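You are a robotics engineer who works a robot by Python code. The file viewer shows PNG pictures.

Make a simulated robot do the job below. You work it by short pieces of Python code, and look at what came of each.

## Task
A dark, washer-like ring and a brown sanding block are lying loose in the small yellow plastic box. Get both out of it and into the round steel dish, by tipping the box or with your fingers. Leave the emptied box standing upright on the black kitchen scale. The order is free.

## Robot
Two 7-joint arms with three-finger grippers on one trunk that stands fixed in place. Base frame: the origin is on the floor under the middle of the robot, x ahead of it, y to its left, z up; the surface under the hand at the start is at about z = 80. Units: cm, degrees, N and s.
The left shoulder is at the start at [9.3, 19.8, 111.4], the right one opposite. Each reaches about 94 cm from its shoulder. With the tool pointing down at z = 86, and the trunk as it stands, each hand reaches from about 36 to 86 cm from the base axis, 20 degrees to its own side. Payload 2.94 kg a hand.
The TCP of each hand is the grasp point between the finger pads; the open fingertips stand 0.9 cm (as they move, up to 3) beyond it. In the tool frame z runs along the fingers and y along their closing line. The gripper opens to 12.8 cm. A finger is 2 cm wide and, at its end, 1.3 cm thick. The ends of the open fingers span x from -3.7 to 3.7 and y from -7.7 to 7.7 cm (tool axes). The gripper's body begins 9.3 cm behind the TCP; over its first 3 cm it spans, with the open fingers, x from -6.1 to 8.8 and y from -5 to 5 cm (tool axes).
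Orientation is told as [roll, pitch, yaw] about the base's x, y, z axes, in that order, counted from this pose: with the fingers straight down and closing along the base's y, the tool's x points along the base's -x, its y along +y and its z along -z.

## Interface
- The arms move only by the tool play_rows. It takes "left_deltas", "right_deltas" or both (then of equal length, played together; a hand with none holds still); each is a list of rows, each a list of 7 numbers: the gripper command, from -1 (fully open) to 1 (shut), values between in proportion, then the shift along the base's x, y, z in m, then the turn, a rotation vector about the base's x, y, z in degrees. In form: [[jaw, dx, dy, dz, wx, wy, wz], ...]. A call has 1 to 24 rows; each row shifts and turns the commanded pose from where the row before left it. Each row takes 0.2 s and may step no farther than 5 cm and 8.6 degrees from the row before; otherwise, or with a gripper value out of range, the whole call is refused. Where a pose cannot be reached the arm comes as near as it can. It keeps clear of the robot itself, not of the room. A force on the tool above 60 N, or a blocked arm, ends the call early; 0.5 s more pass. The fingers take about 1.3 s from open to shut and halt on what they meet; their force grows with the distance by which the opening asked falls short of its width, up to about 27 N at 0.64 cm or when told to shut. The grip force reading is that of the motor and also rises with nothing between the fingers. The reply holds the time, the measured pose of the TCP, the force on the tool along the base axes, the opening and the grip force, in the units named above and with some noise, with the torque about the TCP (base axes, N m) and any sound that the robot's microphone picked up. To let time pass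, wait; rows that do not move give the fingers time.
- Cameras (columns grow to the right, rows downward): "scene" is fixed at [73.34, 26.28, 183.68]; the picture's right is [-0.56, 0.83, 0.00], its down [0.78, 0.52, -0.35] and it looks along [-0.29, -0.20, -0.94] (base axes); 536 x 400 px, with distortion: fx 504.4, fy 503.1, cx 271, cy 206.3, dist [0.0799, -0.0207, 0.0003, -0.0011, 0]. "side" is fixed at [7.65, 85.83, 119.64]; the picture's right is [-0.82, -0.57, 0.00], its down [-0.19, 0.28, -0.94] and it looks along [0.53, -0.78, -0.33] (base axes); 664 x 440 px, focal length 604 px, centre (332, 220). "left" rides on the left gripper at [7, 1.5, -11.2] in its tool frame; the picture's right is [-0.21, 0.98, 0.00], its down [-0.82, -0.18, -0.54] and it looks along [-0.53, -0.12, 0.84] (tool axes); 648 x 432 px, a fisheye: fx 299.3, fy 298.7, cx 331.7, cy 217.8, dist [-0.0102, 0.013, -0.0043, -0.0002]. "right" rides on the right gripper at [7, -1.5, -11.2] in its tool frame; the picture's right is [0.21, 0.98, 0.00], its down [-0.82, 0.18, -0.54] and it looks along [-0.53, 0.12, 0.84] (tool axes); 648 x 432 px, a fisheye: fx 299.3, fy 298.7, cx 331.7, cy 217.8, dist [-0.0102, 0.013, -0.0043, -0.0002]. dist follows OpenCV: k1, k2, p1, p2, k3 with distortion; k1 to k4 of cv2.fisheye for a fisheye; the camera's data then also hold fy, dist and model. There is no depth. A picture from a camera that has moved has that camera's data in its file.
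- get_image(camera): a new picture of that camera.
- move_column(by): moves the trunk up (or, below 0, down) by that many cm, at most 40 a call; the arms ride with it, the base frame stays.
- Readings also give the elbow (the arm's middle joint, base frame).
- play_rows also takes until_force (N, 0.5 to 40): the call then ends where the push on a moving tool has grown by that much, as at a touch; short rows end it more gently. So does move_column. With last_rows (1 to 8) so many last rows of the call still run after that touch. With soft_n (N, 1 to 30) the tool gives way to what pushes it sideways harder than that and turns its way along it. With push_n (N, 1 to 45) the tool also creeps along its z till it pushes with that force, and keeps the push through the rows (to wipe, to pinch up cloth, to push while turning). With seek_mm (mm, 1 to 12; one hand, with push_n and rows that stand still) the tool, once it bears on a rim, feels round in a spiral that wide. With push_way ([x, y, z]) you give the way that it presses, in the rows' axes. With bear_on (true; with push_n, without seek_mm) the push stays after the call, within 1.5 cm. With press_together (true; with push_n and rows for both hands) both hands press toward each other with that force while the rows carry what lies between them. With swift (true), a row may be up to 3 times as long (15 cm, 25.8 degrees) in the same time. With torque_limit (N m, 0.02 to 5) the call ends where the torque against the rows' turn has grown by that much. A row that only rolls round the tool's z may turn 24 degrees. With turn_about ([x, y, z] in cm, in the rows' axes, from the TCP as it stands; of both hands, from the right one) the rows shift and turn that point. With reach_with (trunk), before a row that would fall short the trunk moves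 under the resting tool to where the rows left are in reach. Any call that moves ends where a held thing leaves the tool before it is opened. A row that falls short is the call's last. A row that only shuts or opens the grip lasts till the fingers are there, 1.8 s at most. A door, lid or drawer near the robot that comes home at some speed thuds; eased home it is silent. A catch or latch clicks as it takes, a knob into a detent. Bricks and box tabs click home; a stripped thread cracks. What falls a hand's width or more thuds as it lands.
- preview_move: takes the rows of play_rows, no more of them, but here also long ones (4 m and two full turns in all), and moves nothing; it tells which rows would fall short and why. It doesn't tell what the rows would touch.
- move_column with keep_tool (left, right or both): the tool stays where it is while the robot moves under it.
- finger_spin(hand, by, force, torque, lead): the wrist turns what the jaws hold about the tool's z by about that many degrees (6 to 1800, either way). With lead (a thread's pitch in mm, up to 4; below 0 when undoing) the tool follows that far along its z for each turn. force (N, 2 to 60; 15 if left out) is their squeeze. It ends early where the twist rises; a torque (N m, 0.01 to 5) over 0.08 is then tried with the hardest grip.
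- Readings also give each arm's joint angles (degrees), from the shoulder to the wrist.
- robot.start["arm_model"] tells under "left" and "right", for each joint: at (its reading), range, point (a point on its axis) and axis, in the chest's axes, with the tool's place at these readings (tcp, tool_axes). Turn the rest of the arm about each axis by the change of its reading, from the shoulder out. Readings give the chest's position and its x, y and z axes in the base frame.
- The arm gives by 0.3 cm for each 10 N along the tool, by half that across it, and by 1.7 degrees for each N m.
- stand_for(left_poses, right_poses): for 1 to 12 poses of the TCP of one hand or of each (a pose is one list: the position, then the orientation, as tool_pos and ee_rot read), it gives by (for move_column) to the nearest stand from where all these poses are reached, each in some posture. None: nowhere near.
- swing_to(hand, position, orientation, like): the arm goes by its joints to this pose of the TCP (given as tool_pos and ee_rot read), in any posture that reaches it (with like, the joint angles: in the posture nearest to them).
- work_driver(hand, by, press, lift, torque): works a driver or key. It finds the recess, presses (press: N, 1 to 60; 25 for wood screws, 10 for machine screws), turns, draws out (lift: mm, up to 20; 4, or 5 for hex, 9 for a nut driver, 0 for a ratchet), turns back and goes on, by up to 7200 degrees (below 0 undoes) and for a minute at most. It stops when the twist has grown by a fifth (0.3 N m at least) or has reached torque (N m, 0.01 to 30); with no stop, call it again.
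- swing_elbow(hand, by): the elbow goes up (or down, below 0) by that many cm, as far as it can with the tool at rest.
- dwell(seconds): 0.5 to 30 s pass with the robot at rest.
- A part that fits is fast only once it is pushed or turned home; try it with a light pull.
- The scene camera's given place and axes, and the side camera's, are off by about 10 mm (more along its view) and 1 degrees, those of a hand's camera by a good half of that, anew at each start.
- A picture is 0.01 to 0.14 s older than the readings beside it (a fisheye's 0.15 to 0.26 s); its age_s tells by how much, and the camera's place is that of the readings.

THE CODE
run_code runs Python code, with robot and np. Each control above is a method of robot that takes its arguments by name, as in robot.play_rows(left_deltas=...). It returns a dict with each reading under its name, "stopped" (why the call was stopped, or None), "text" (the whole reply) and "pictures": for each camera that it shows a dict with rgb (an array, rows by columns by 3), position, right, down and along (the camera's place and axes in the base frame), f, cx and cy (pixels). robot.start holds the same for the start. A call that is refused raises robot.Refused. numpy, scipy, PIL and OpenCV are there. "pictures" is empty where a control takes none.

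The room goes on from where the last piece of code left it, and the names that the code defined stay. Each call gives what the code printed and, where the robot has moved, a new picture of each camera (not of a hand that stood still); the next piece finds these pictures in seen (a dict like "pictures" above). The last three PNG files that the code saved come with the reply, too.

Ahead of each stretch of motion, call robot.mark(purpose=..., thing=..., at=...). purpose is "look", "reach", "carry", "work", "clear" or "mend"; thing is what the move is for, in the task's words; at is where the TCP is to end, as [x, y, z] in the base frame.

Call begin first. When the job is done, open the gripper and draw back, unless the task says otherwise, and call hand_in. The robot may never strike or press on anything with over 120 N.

Request:
begin()

```text
The code runs in /workdir/runs/start0.
clock: 0.0
left_tool_pos: [47.26, 48.42, 105.65]
left_ee_rot: [0.0, 0.0, 0.0]
left_force: [0.0, 0.1, 0.2]
left_moment: [0.01, -0.04, 0.01]
left_width: 12.8
left_grasp_force: 0.1
left_joint angles: [23.7, 98.0, 33.8, 97.7, 99.0, -112.6, 18.5]
left_elbow: [17.18, 55.09, 116.13]
right_tool_pos: [63.98, -9.62, 108.51]
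right_ee_rot: [-0.1, -0.1, -0.1]
right_force: [-0.9, -0.4, 0.1]
right_moment: [0.0, 0.0, 0.01]
right_width: 12.82
right_grasp_force: 0.0
right_joint angles: [120.2, 55.4, -52.4, 83.6, -86.5, 114.3, -122.9]
right_elbow: [44.68, -33.58, 118.35]
trunk travel left (down, up): [-33.3, 21.4]
chest position: [6.75, -0.06, 112.81]
chest axes: [[0.8395, 0.0, -0.5434], [0.0, 1.0, 0.0], [0.5434, 0.0, 0.8395]]
at 0 s; pictures: scene, right, left, side
```

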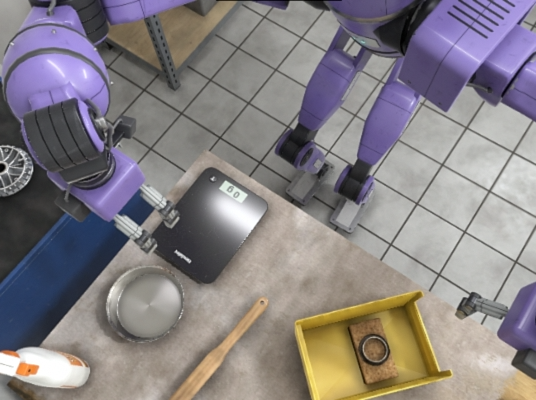

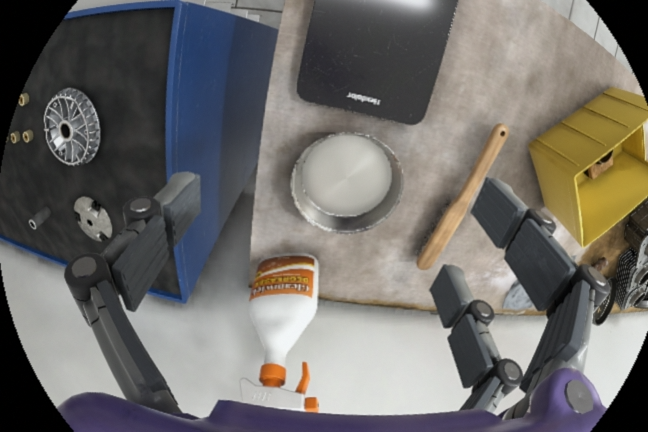

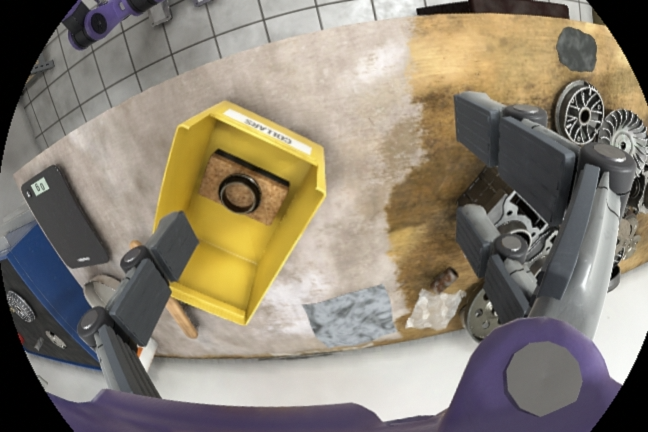

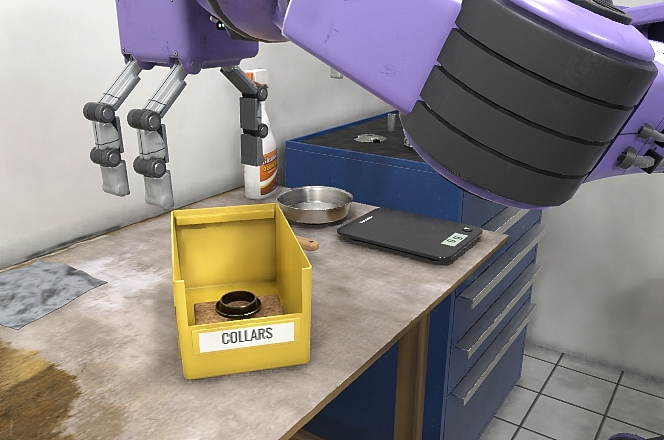

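```python
import numpy as np, cv2
from PIL import Image
S=robot.start
print({k:(v if k not in('pictures','text') else '...') for k,v in S.items()})
P0=S['pictures']
for k,p in P0.items():
    print(k,{a:b for a,b in p.items() if a!='rgb'},p['rgb'].shape)
def save(p,name,box=None,s=3):
    im=p['rgb'] if isinstance(p,dict) else p
    im=np.array(im,dtype=np.uint8)
    if box: im=im[box[1]:box[3],box[0]:box[2]]
    Image.fromarray(cv2.resize(im,None,fx=s,fy=s,interpolation=cv2.INTER_CUBIC)).save(name)
save(P0['scene'],'a.png',(0,130,536,400),3)
save(P0['side'],'b.png',(140,150,520,400),4)
save(P0['left'],'c.png',(120,80,360,340),4)
```

```text
{'stopped': None, 'text': '...', 'clock': 0.0, 'left_tool_pos': [47.26, 48.42, 105.65], 'left_ee_rot': [0.0, 0.0, 0.0], 'left_force': [0.0, 0.1, 0.2], 'left_moment': [0.01, -0.04, 0.01], 'left_width': 12.8, 'left_grasp_force': 0.1, 'left_joint angles': [23.7, 98.0, 33.8, 97.7, 99.0, -112.6, 18.5], 'left_elbow': [17.18, 55.09, 116.13], 'right_tool_pos': [63.98, -9.62, 108.51], 'right_ee_rot': [-0.1, -0.1, -0.1], 'right_force': [-0.9, -0.4, 0.1], 'right_moment': [0.0, 0.0, 0.01], 'right_width': 12.82, 'right_grasp_force': 0.0, 'right_joint angles': [120.2, 55.4, -52.4, 83.6, -86.5, 114.3, -122.9], 'right_elbow': [44.68, -33.58, 118.35], 'trunk travel left (down, up)': [-33.3, 21.4], 'chest position': [6.75, -0.06, 112.81], 'chest axes': [[0.8395, 0.0, -0.5434], [0.0, 1.0, 0.0], [0.5434, 0.0, 0.8395]], 'pictures': '...', 'arm_model': {'left': {'at': [23.7, 97.97, 33.84, 97.73, 99.05, -112.59, 18.51], 'range': [[-66.0, 170.0], [-23.0, 147.0], [-147.0, 147.0], [2.0, 144.0], [-164.0, 164.0], [-115.0, 115.0], [-172.0, 172.0]], 'point': [[2.0, 12.56, 0.0], [2.87, 19.8, 0.17], [3.57, 30.57, 1.83], [6.9, 55.2, 8.27], [12.98, 55.04, 17.67], [25.0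, 48.33, 35.91], [27.99, 48.33, 31.29]], 'axis': [[0.0, -0.9553, -0.2955], [0.9157, -0.1188, 0.3839], [-0.0644, -0.9864, -0.1515], [0.8394, 0.0286, -0.5428], [-0.5261, 0.2933, -0.7982], [-0.2667, -0.9482, -0.1726], [-0.5435, 0.0, 0.8394]], 'slides': [False, False, False, False, False, False, False], 'tcp': [37.94, 48.33, 15.93], 'tool_axes': [[-0.8394, 0.0001, -0.5435], [0.0001, 1.0, 0.0], [0.5435, 0.0, -0.8394]]}, 'right': {'at': [120.2, 55.4, -52.4, 83.56, -86.55, 114.29, -122.94], 'range': [[-66.0, 170.0], [-23.0, 147.0], [-147.0, 147.0], [2.0, 144.0], [-164.0, 164.0], [-115.0, 115.0], [-172.0, 172.0]], 'point': [[2.0, -12.56, 0.0], [3.86, -18.9, 3.1], [11.28, -24.08, 9.21], [28.95, -33.59, 25.23], [33.08, -27.12, 33.39], [37.47, -9.64, 47.43], [40.46, -9.64, 42.82]], 'axis': [[0.0, -0.9553, 0.2955], [0.503, -0.2554, -0.8257], [0.6791, -0.4742, 0.5604], [-0.7247, -0.3118, 0.6145], [0.1921, 0.765, 0.6147], [-0.7042, 0.5437, -0.4566], [0.544, -0.0001, -0.8391]], 'slides': [False, False, False, False, False, False, False], 'tcp': [50.42, -9.65, 27.46], 'tool_axes': [[-0.8391, 0.0, -0.544], [0.0, 1.0, -0.0001], [0.544, -0.0001, -0.8391]]}}}
scene {'position': array([ 73.34,  26.28, 183.68]), 'right': array([-0.5595,  0.8288,  0.    ]), 'down': array([ 0.7756,  0.5235, -0.3526]), 'along': array([-0.2923, -0.1973, -0.9358]), 'f': 504.4, 'cx': 271.0, 'cy': 206.3, 'fy': 503.1, 'dist': array([ 0.0799, -0.0207,  0.0003, -0.0011,  0.    ]), 'model': 'radial', 'age_s': 0.042} (400, 536, 3)
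right {'position': array([ 56.92, -11.3 , 119.68]), 'right': array([-2.161e-01,  9.764e-01, -9.000e-04]), 'down': array([0.8217, 0.1823, 0.5401]), 'along': array([ 0.5274,  0.116 , -0.8417]), 'f': 299.3, 'cx': 331.7, 'cy': 217.8, 'fy': 298.7, 'dist': array([-0.0102,  0.013 , -0.0043, -0.0002]), 'model': 'fisheye', 'age_s': 0.228} (432, 648, 3)
left {'position': array([ 40.35,  49.81, 116.85]), 'right': array([2.142e-01, 9.768e-01, 1.000e-04]), 'down': array([ 0.8226, -0.1804,  0.5393]), 'along': array([ 0.5269, -0.1155, -0.8421]), 'f': 299.3, 'cx': 331.7, 'cy': 217.8, 'fy': 298.7, 'dist': array([-0.0102,  0.013 , -0.0043, -0.0002]), 'model': 'fisheye', 'age_s': 0.244} (432, 648, 3)
side {'position': array([  7.65,  85.83, 119.64]), 'right': array([-0.8249, -0.5652,  0.    ]), 'down': array([-0.1888,  0.2755, -0.9426]), 'along': array([ 0.5328, -0.7776, -0.334 ]), 'f': 604.4, 'cx': 332.0, 'cy': 220.0, 'age_s': 0.081} (440, 664, 3)
at 0 s; pictures: a.png, b.png, c.png
```

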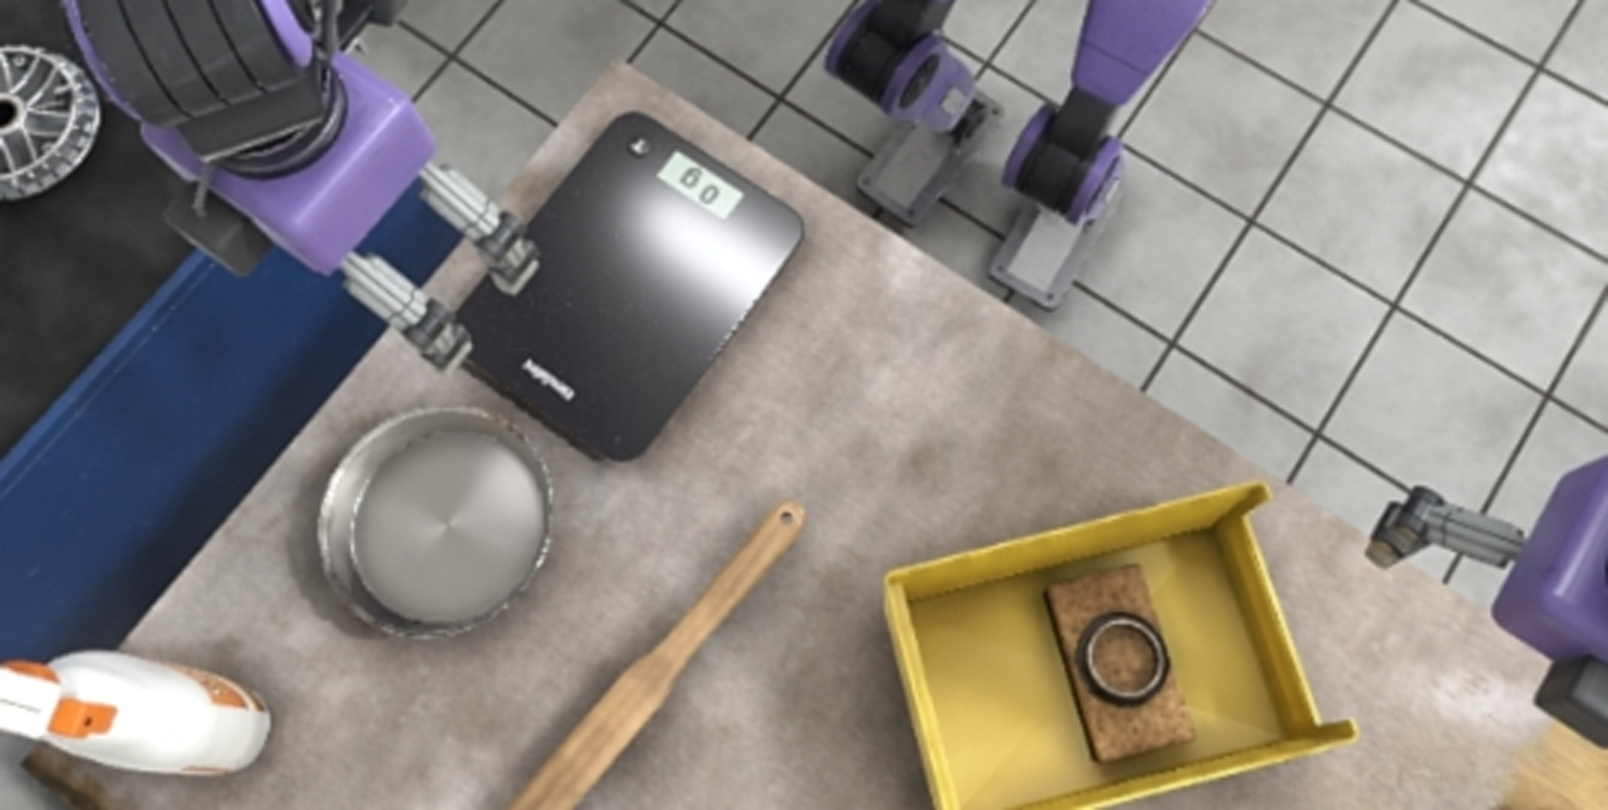

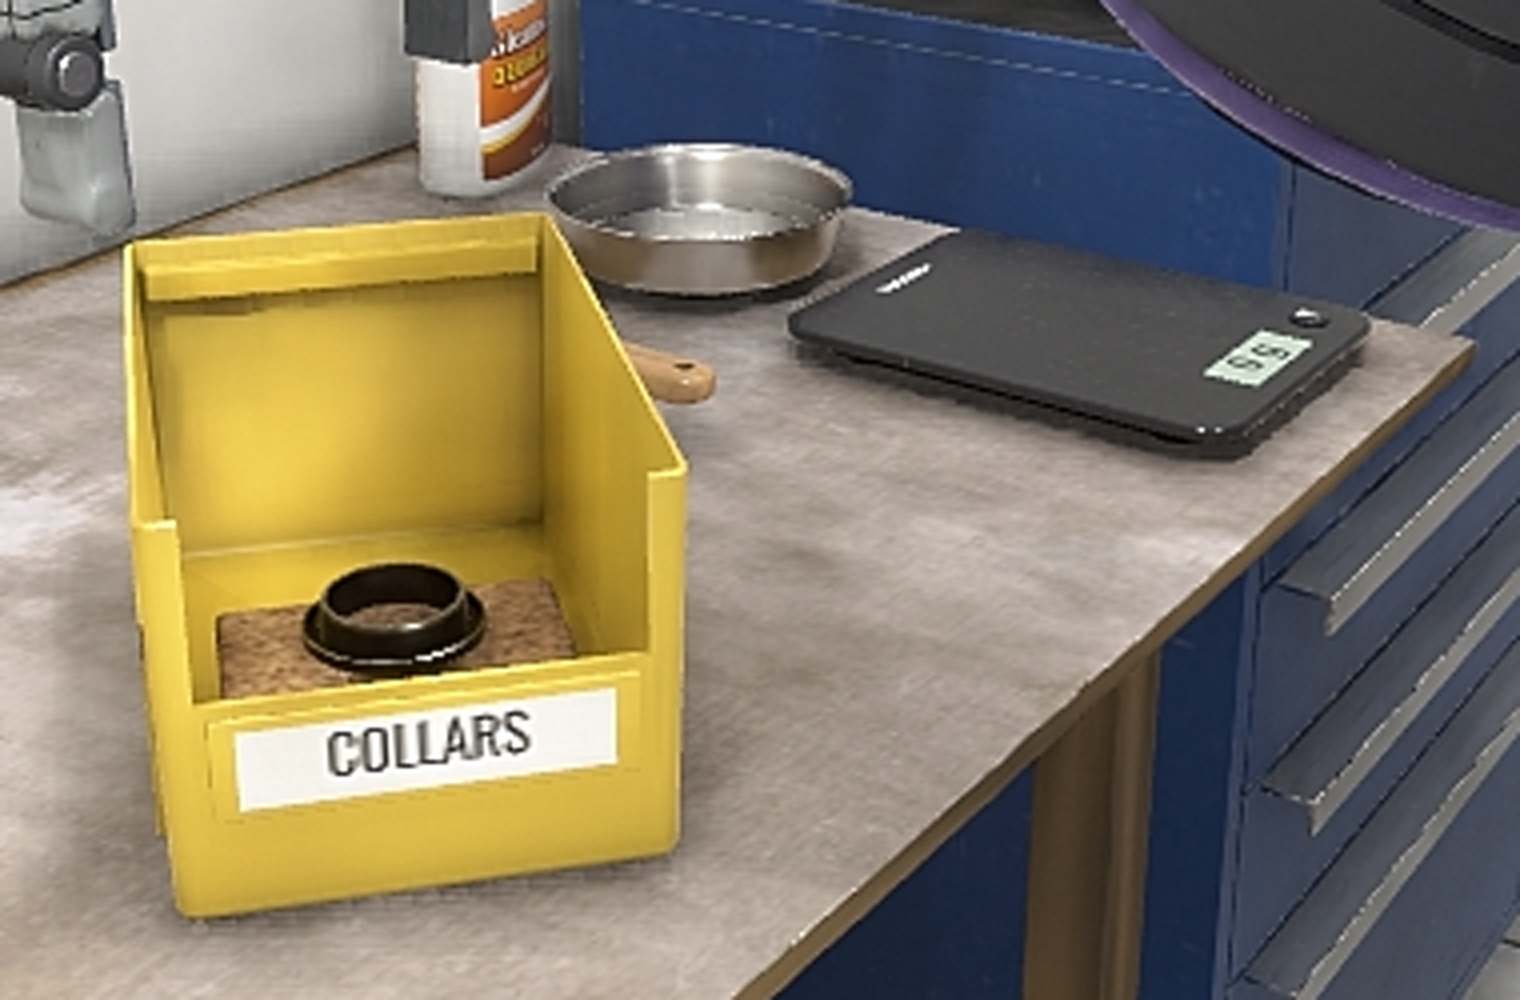

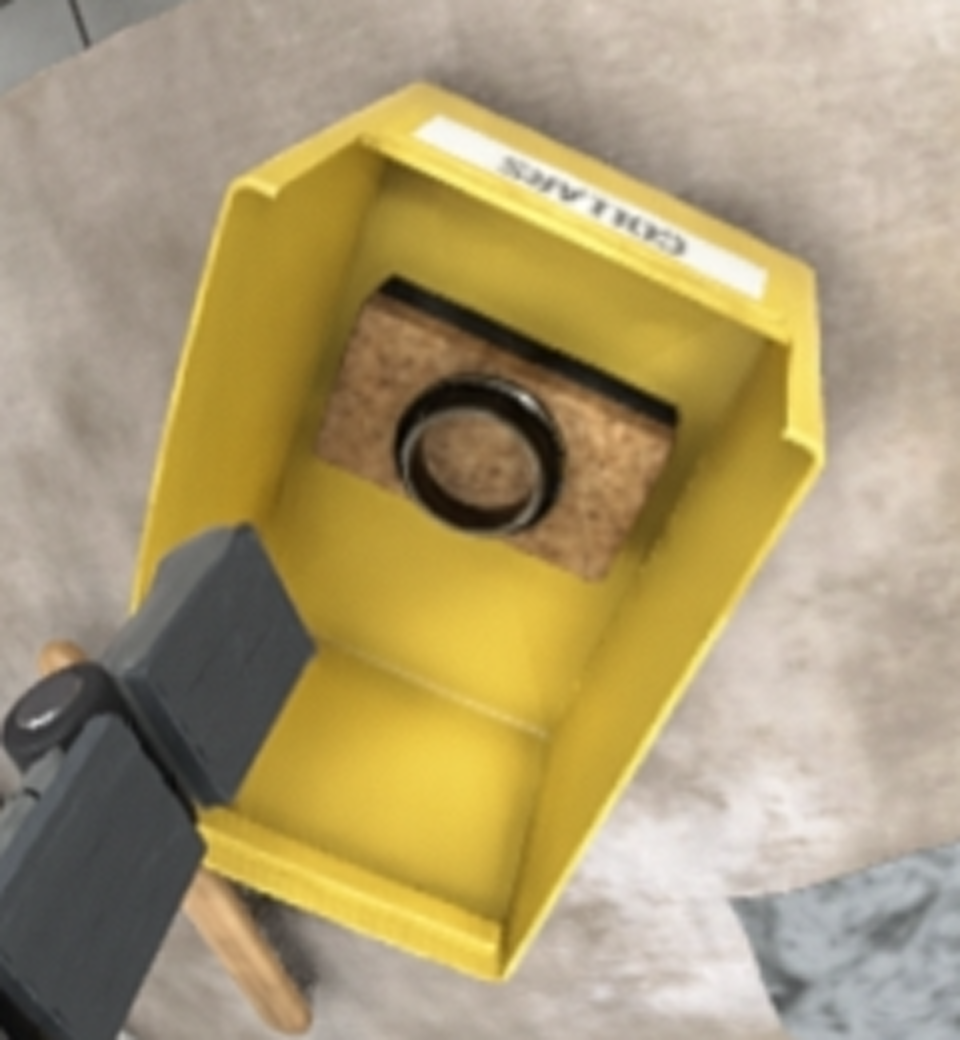

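```python
from scipy.spatial.transform import Rotation as Rot
from scipy.optimize import least_squares
def KD(p):
    K=np.array([[p['f'],0,p['cx']],[0,p.get('fy',p['f']),p['cy']],[0,0,1.]])
    return K,np.array(p.get('dist',np.zeros(5)),float)
def Rm(p): return np.array([p['right'],p['down'],p['along']],float)
def ray(p,uv):
    K,D=KD(p); a=np.array([[uv]],float)
    if p.get('model')=='fisheye': n=cv2.fisheye.undistortPoints(a,K,D)[0,0]
    else: n=cv2.undistortPoints(a,K,D)[0,0]
    d=Rm(p).T@np.array([n[0],n[1],1]); return np.array(p['position'],float),d/np.linalg.norm(d)
def proj(p,X):
    X=np.atleast_2d(np.array(X,float)); K,D=KD(p)
    c=(X-p['position'])@Rm(p).T
    if p.get('model')=='fisheye':
        r=np.hypot(c[:,0],c[:,1]); th=np.arctan2(r,c[:,2]); td=th*(1+D[0]*th**2+D[1]*th**4+D[2]*th**6+D[3]*th**8)
        s=td/np.maximum(r,1e-9); return np.c_[K[0,0]*c[:,0]*s+K[0,2],K[1,1]*c[:,1]*s+K[1,2]]
    return cv2.projectPoints(c.reshape(-1,1,3),np.zeros(3),np.zeros(3),K,D)[0].reshape(-1,2)
def onz(p,uv,z):
    o,d=ray(p,uv); return o+d*(z-o[2])/d[2]
def tri(obs):
    A=np.zeros((3,3));b=np.zeros(3);rs=[ray(p,uv) for p,uv in obs]
    for o,d in rs:
        M=np.eye(3)-np.outer(d,d);A+=M;b+=M@o
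    X=np.linalg.solve(A,b)
    return X.round(2),[round(float(np.linalg.norm(np.cross(X-o,d))),2) for o,d in rs]
np.set_printoptions(precision=2,suppress=True)
sc=lambda x,y:(P0['scene'],((x+.5)/3-.5,130+(y+.5)/3-.5))
sd=lambda x,y:(P0['side'],(140+(x+.5)/4-.5,150+(y+.5)/4-.5))
lf=lambda x,y:(P0['left'],(120+(x+.5)/4-.5,80+(y+.5)/4-.5))
pts={'frontR_top':[sc(1265,486),sd(686,465),lf(234,184)],
'frontL_top':[sc(1356,738),sd(135,527),lf(822,455)],
'backR_top':[sc(886,574),sd(548,213)],
'backL_top':[sd(127,243),lf(506,980)],
'ring':[sc(1123,657),sd(394,592),lf(472,470)],
'frontR_bot':[sd(678,850),lf(420,82)],
'frontL_bot':[sd(183,918),lf(812,268)],
'lipR':[sc(1228,523),sd(648,652),lf(362,138)],
'lipL':[sc(1320,728),sd(192,705),lf(790,335)],
'blk_backR':[sc(1048,588),sd(548,578),lf(316,455)],
'blk_backL':[sc(1098,765),sd(218,612),lf(598,582)],
'spoonhole':[sc(787,516),sd(685,366)],
'button':[sc(640,146),sd(1308,315)],
'tablecorner':[sc(618,60),sd(1474,340)],
}
for k,o in pts.items(): print(k,*tri(o))
save(P0['right'],'a.png',(240,0,648,330),4)
save(P0['scene'],'b.png',(280,280,470,400),8)
```

```text
frontR_top [43.25 37.61 93.93] [1.09, 0.72, 1.51]
frontL_top [53.02 48.06 93.08] [1.3, 0.39, 1.6]
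backR_top [60.55 22.73 93.17] [0.09, 0.09]
backL_top [71.85 31.06 91.97] [0.87, 0.87]
ring [55.01 36.47 85.89] [1.05, 0.56, 1.57]
frontR_bot [43.76 36.25 80.54] [0.95, 0.95]
frontL_bot [53.25 46.63 80.01] [1.01, 1.01]
lipR [44.35 37.72 87.67] [1.16, 0.52, 1.58]
lipL [52.31 47.37 87.72] [1.45, 0.33, 1.73]
blk_backR [53.73 30.71 84.5 ] [0.99, 0.61, 1.51]
blk_backL [61.03 38.34 84.07] [1.26, 0.46, 1.69]
spoonhole [60.01 15.18 85.01] [0.04, 0.04]
button [43.85 -8.81 83.27] [0.25, 0.25]
tablecorner [ 38.48 -15.07  81.3 ] [0.23, 0.23]
at 0 s; pictures: a.png, b.png
```

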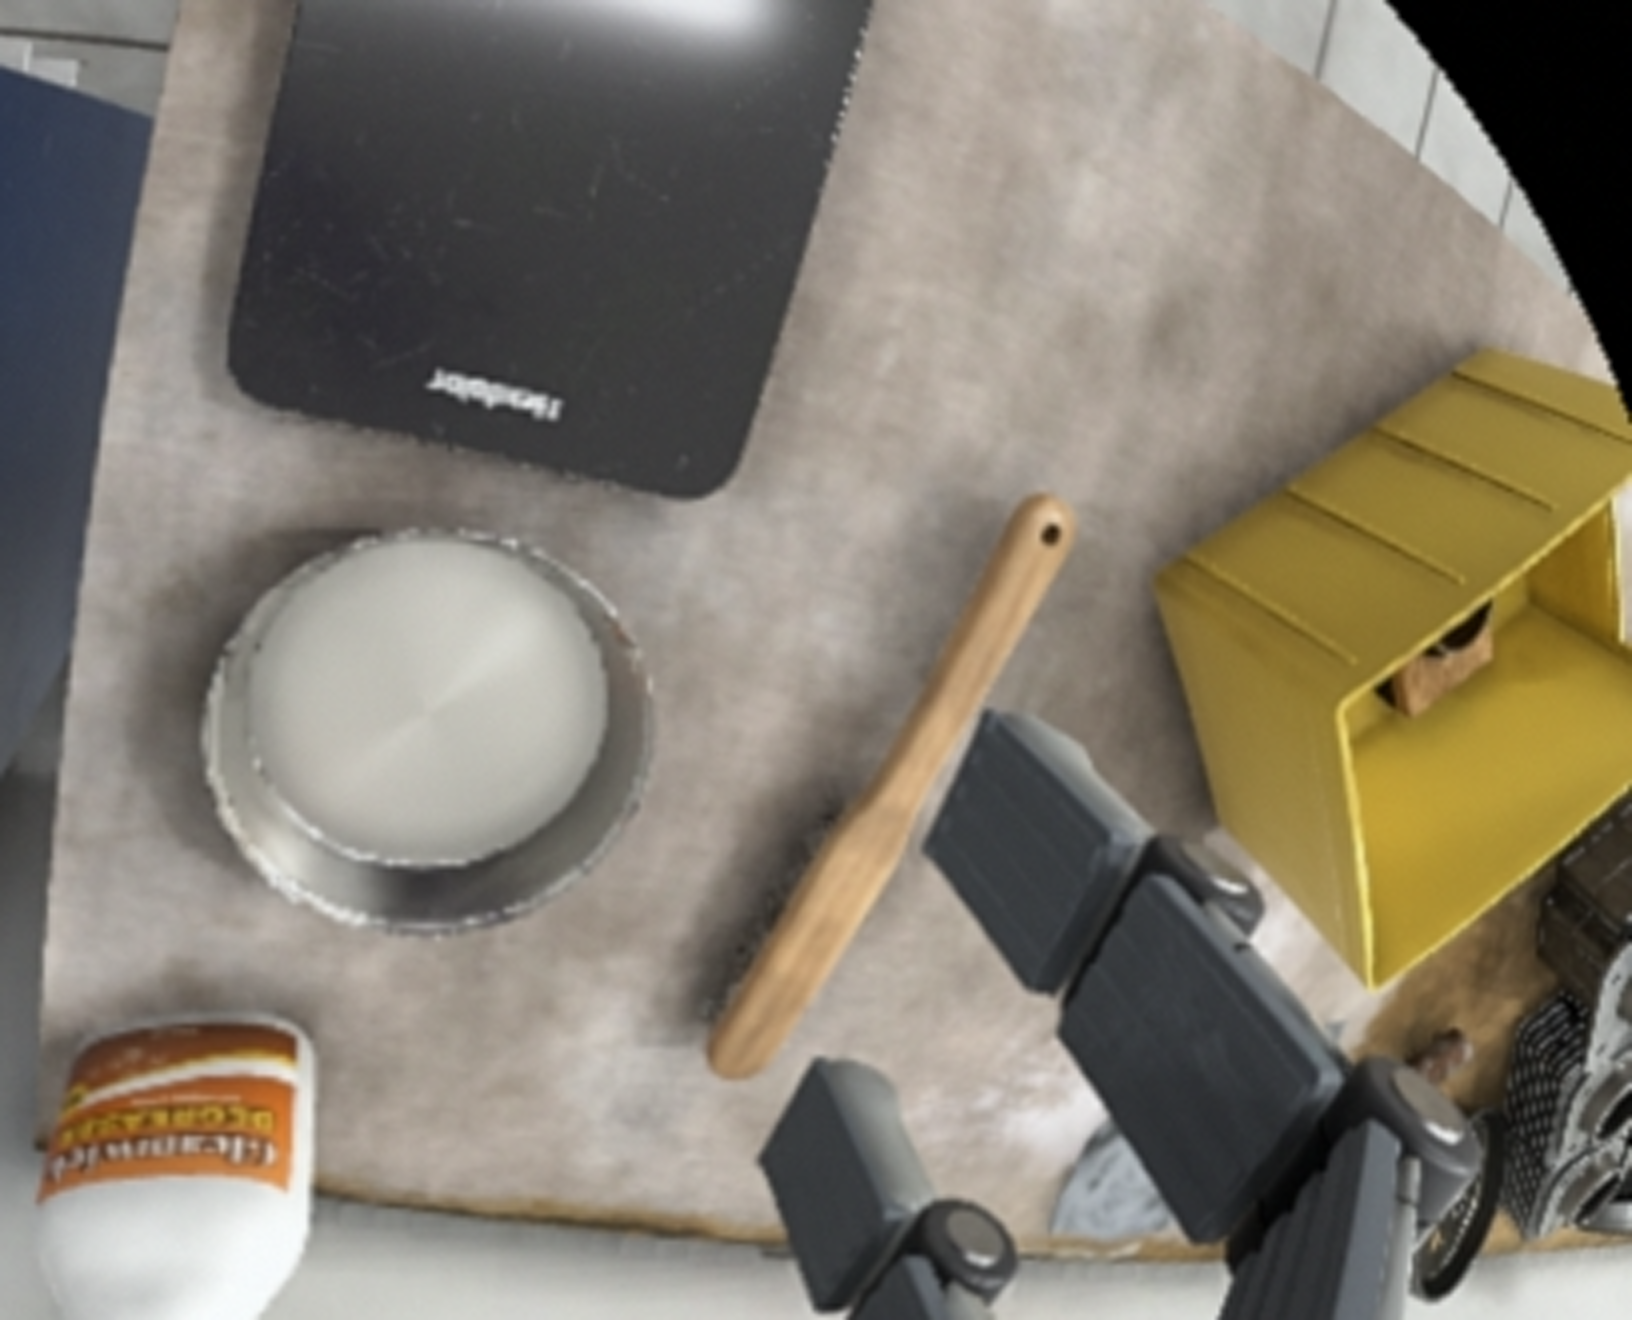

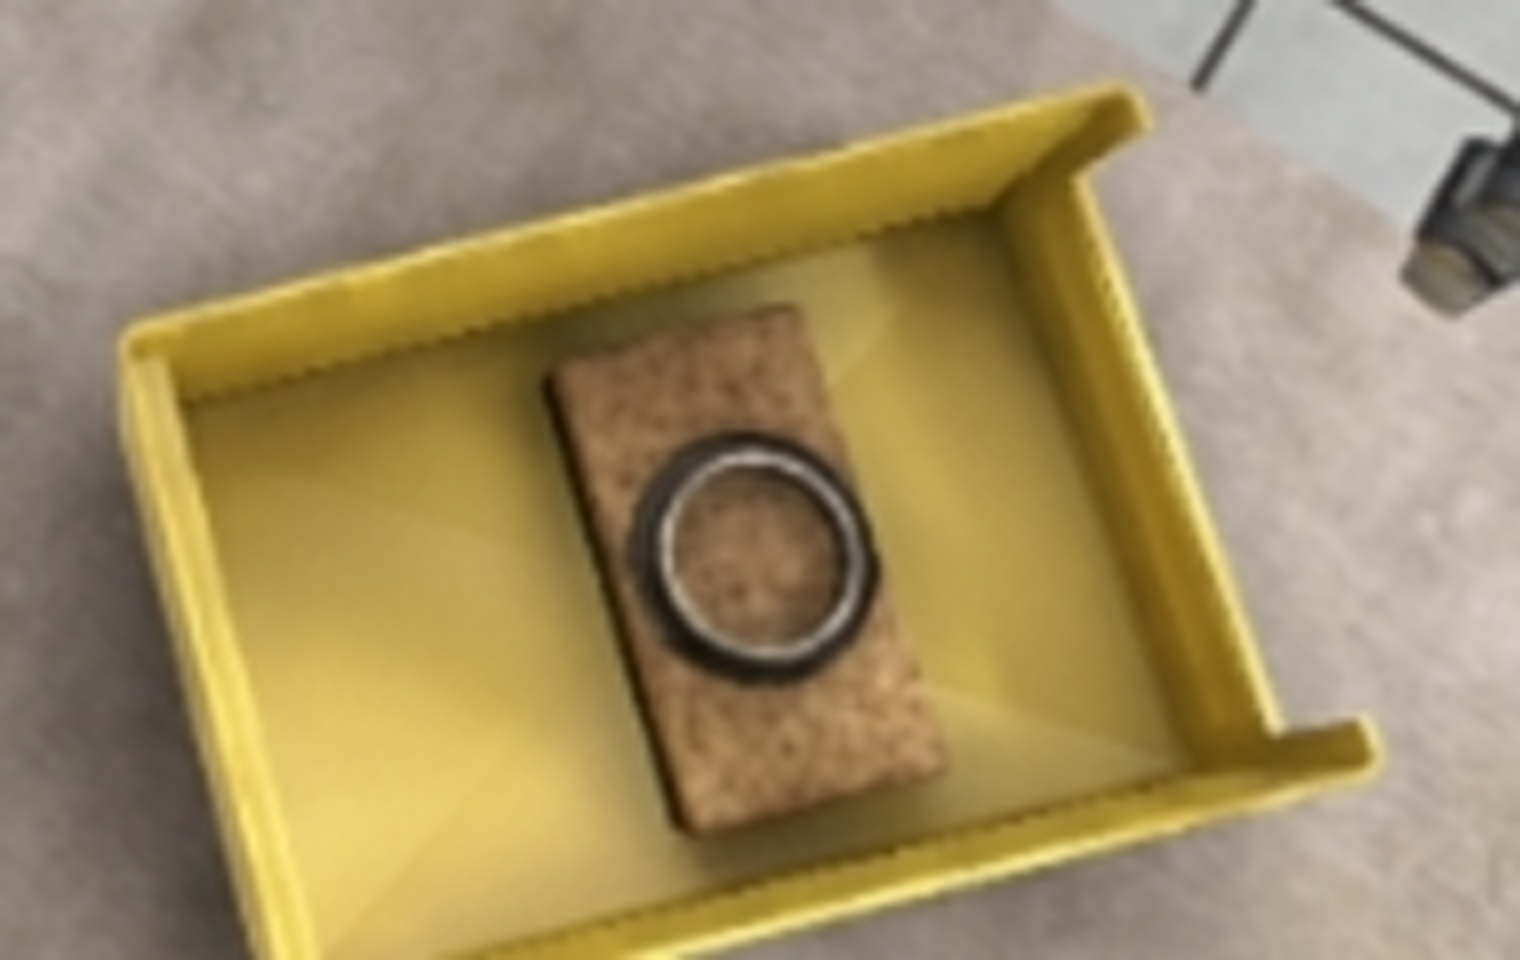

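```python
def grab(cam,n=5):
    ps=[robot.get_image(camera=cam)['pictures'][cam] for i in range(n)]
    p=dict(ps[-1]); p['rgb']=np.mean([q['rgb'] for q in ps],0).astype(np.uint8)
    for k in('position','right','down','along'): p[k]=np.mean([q[k] for q in ps],0)
    return p
A0={c:grab(c) for c in('scene','side','left','right')}
for c in A0: print(c,A0[c]['position'],A0[c]['along'])
R0=np.diag([-1.,1,-1])
def Rtool(rpy): return Rot.from_euler('xyz',rpy,degrees=True).as_matrix()@R0
def tips(pos,rpy,w=12.8,z=.9):
    R=Rtool(rpy);L=[]
    for xs,sg in(((-1,1),-1),((1.7,3.7),1),((-3.7,-1.7),1)):
        q=np.array([[xs[0],sg*w/2,z],[xs[1],sg*w/2,z],[xs[1],sg*(w/2+1.3),z],[xs[0],sg*(w/2+1.3),z],[xs[0],sg*w/2,z]])
        L.append(q@R.T+pos)
    return L
def draw(p,name,lines=(),box=None,s=3,dots=(),grid=0):
    im=np.array(p['rgb'],dtype=np.uint8)
    if box is None: box=(0,0,im.shape[1],im.shape[0])
    im=cv2.resize(im[box[1]:box[3],box[0]:box[2]],None,fx=s,fy=s,interpolation=cv2.INTER_CUBIC).copy()
    f=lambda uv:((uv-np.array(box[:2])+.5)*s-.5)
    for L in lines:
        L=np.array(L,float);Q=np.vstack([np.linspace(a,b,8) for a,b in zip(L[:-1],L[1:])])
        cv2.polylines(im,[np.round(f(proj(p,Q))).astype(np.int32)],False,(255,0,0),1,cv2.LINE_AA)
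    for d in dots:
        cv2.circle(im,tuple(int(v) for v in np.round(f(proj(p,d))[0])),4,(0,255,255),1,cv2.LINE_AA)
    Image.fromarray(im).save(name)
TL=tips(S['left_tool_pos'],S['left_ee_rot']);TR=tips(S['right_tool_pos'],S['right_ee_rot'])
draw(A0['left'],'a.png',TL,(120,70,560,330),4)
draw(A0['right'],'b.png',TR,(120,100,560,330),4)
draw(A0['side'],'c.png',TL+TR,(60,40,340,260),5)
```

```text
scene [ 73.34  26.28 183.68] [-0.29 -0.2  -0.94]
side [  7.65  85.83 119.64] [ 0.53 -0.78 -0.33]
left [ 40.35  49.81 116.85] [ 0.53 -0.12 -0.84]
right [ 56.92 -11.3  119.68] [ 0.53  0.12 -0.84]
at 0 s; pictures: a.png, b.png, c.png
```

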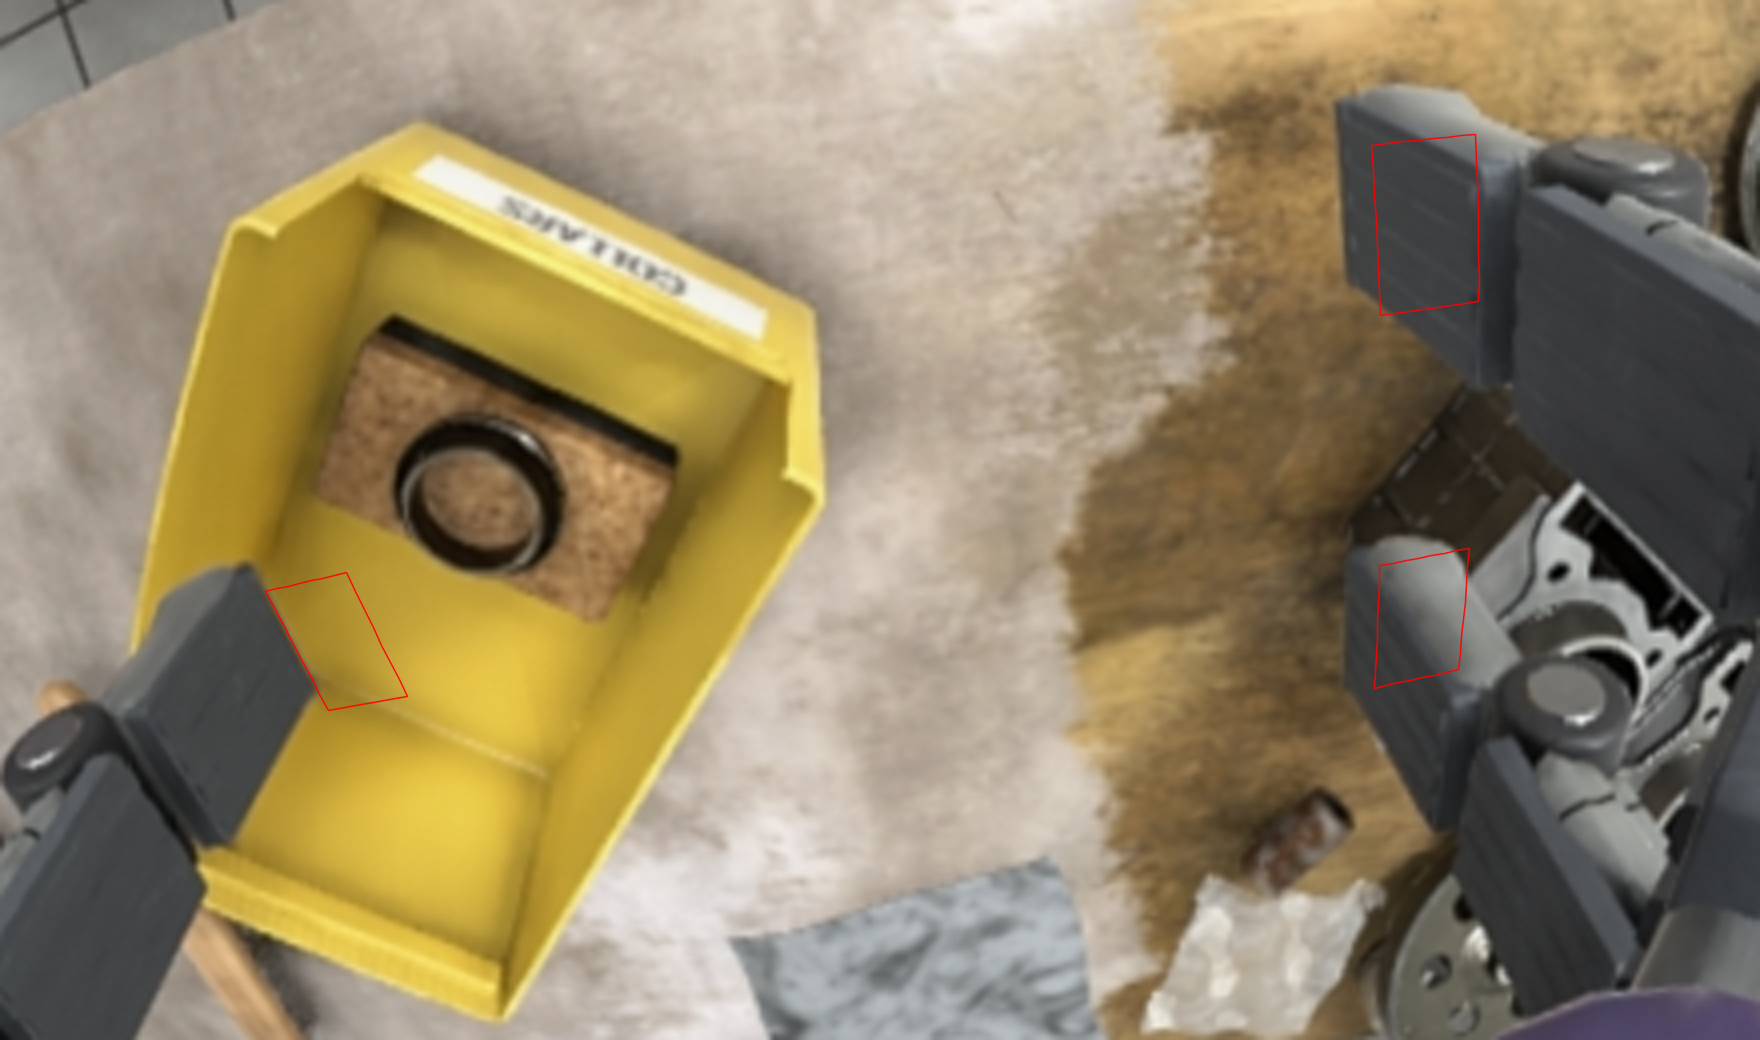

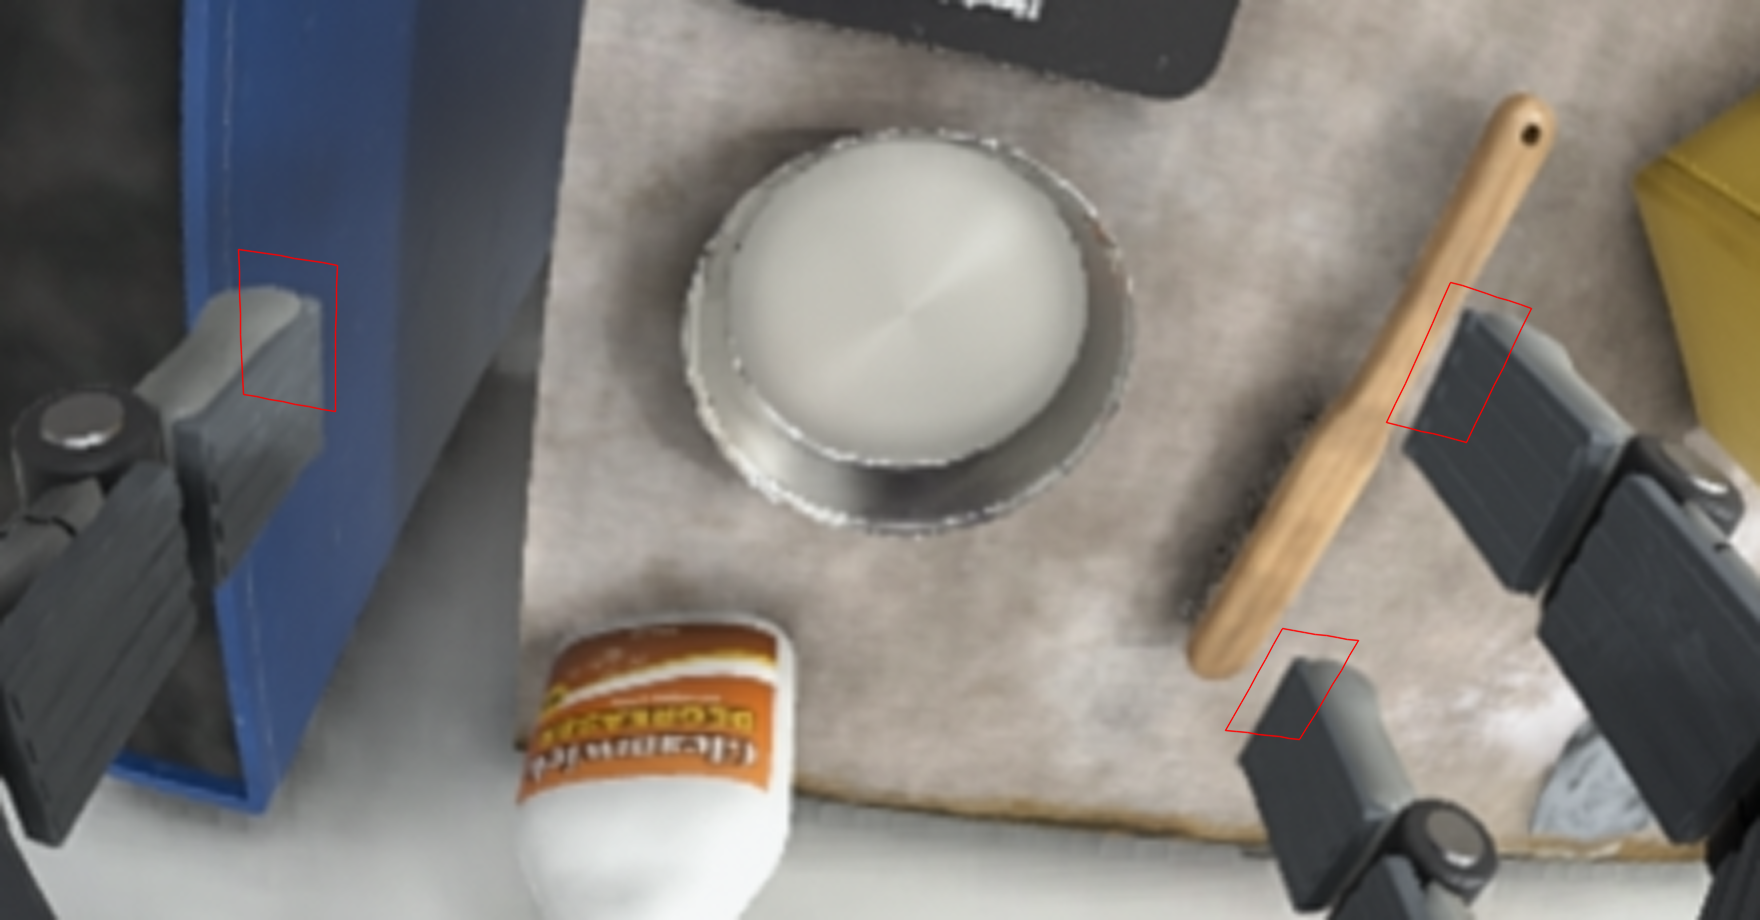

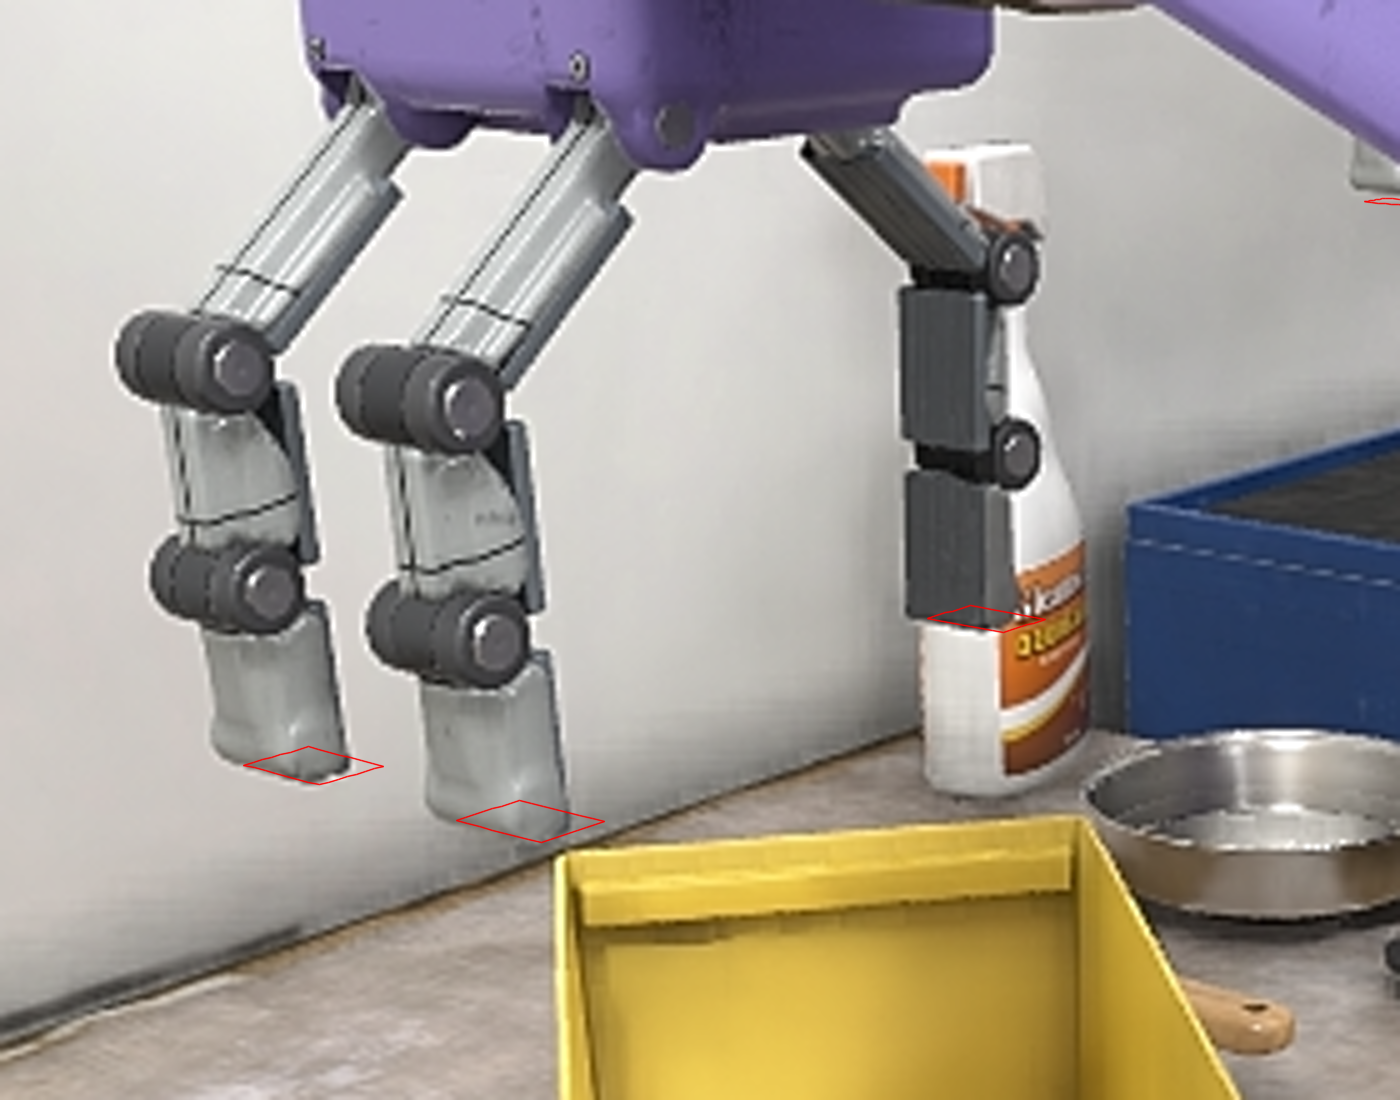

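```python
draw(A0['left'],'a.png',(),(0,140,220,370),7)
draw(A0['side'],'b.png',(),(0,180,330,400),5)
draw(A0['scene'],'c.png',TL+TR,(90,140,290,350),7)
```

```text
at 0 s; pictures: a.png, b.png, c.png
```

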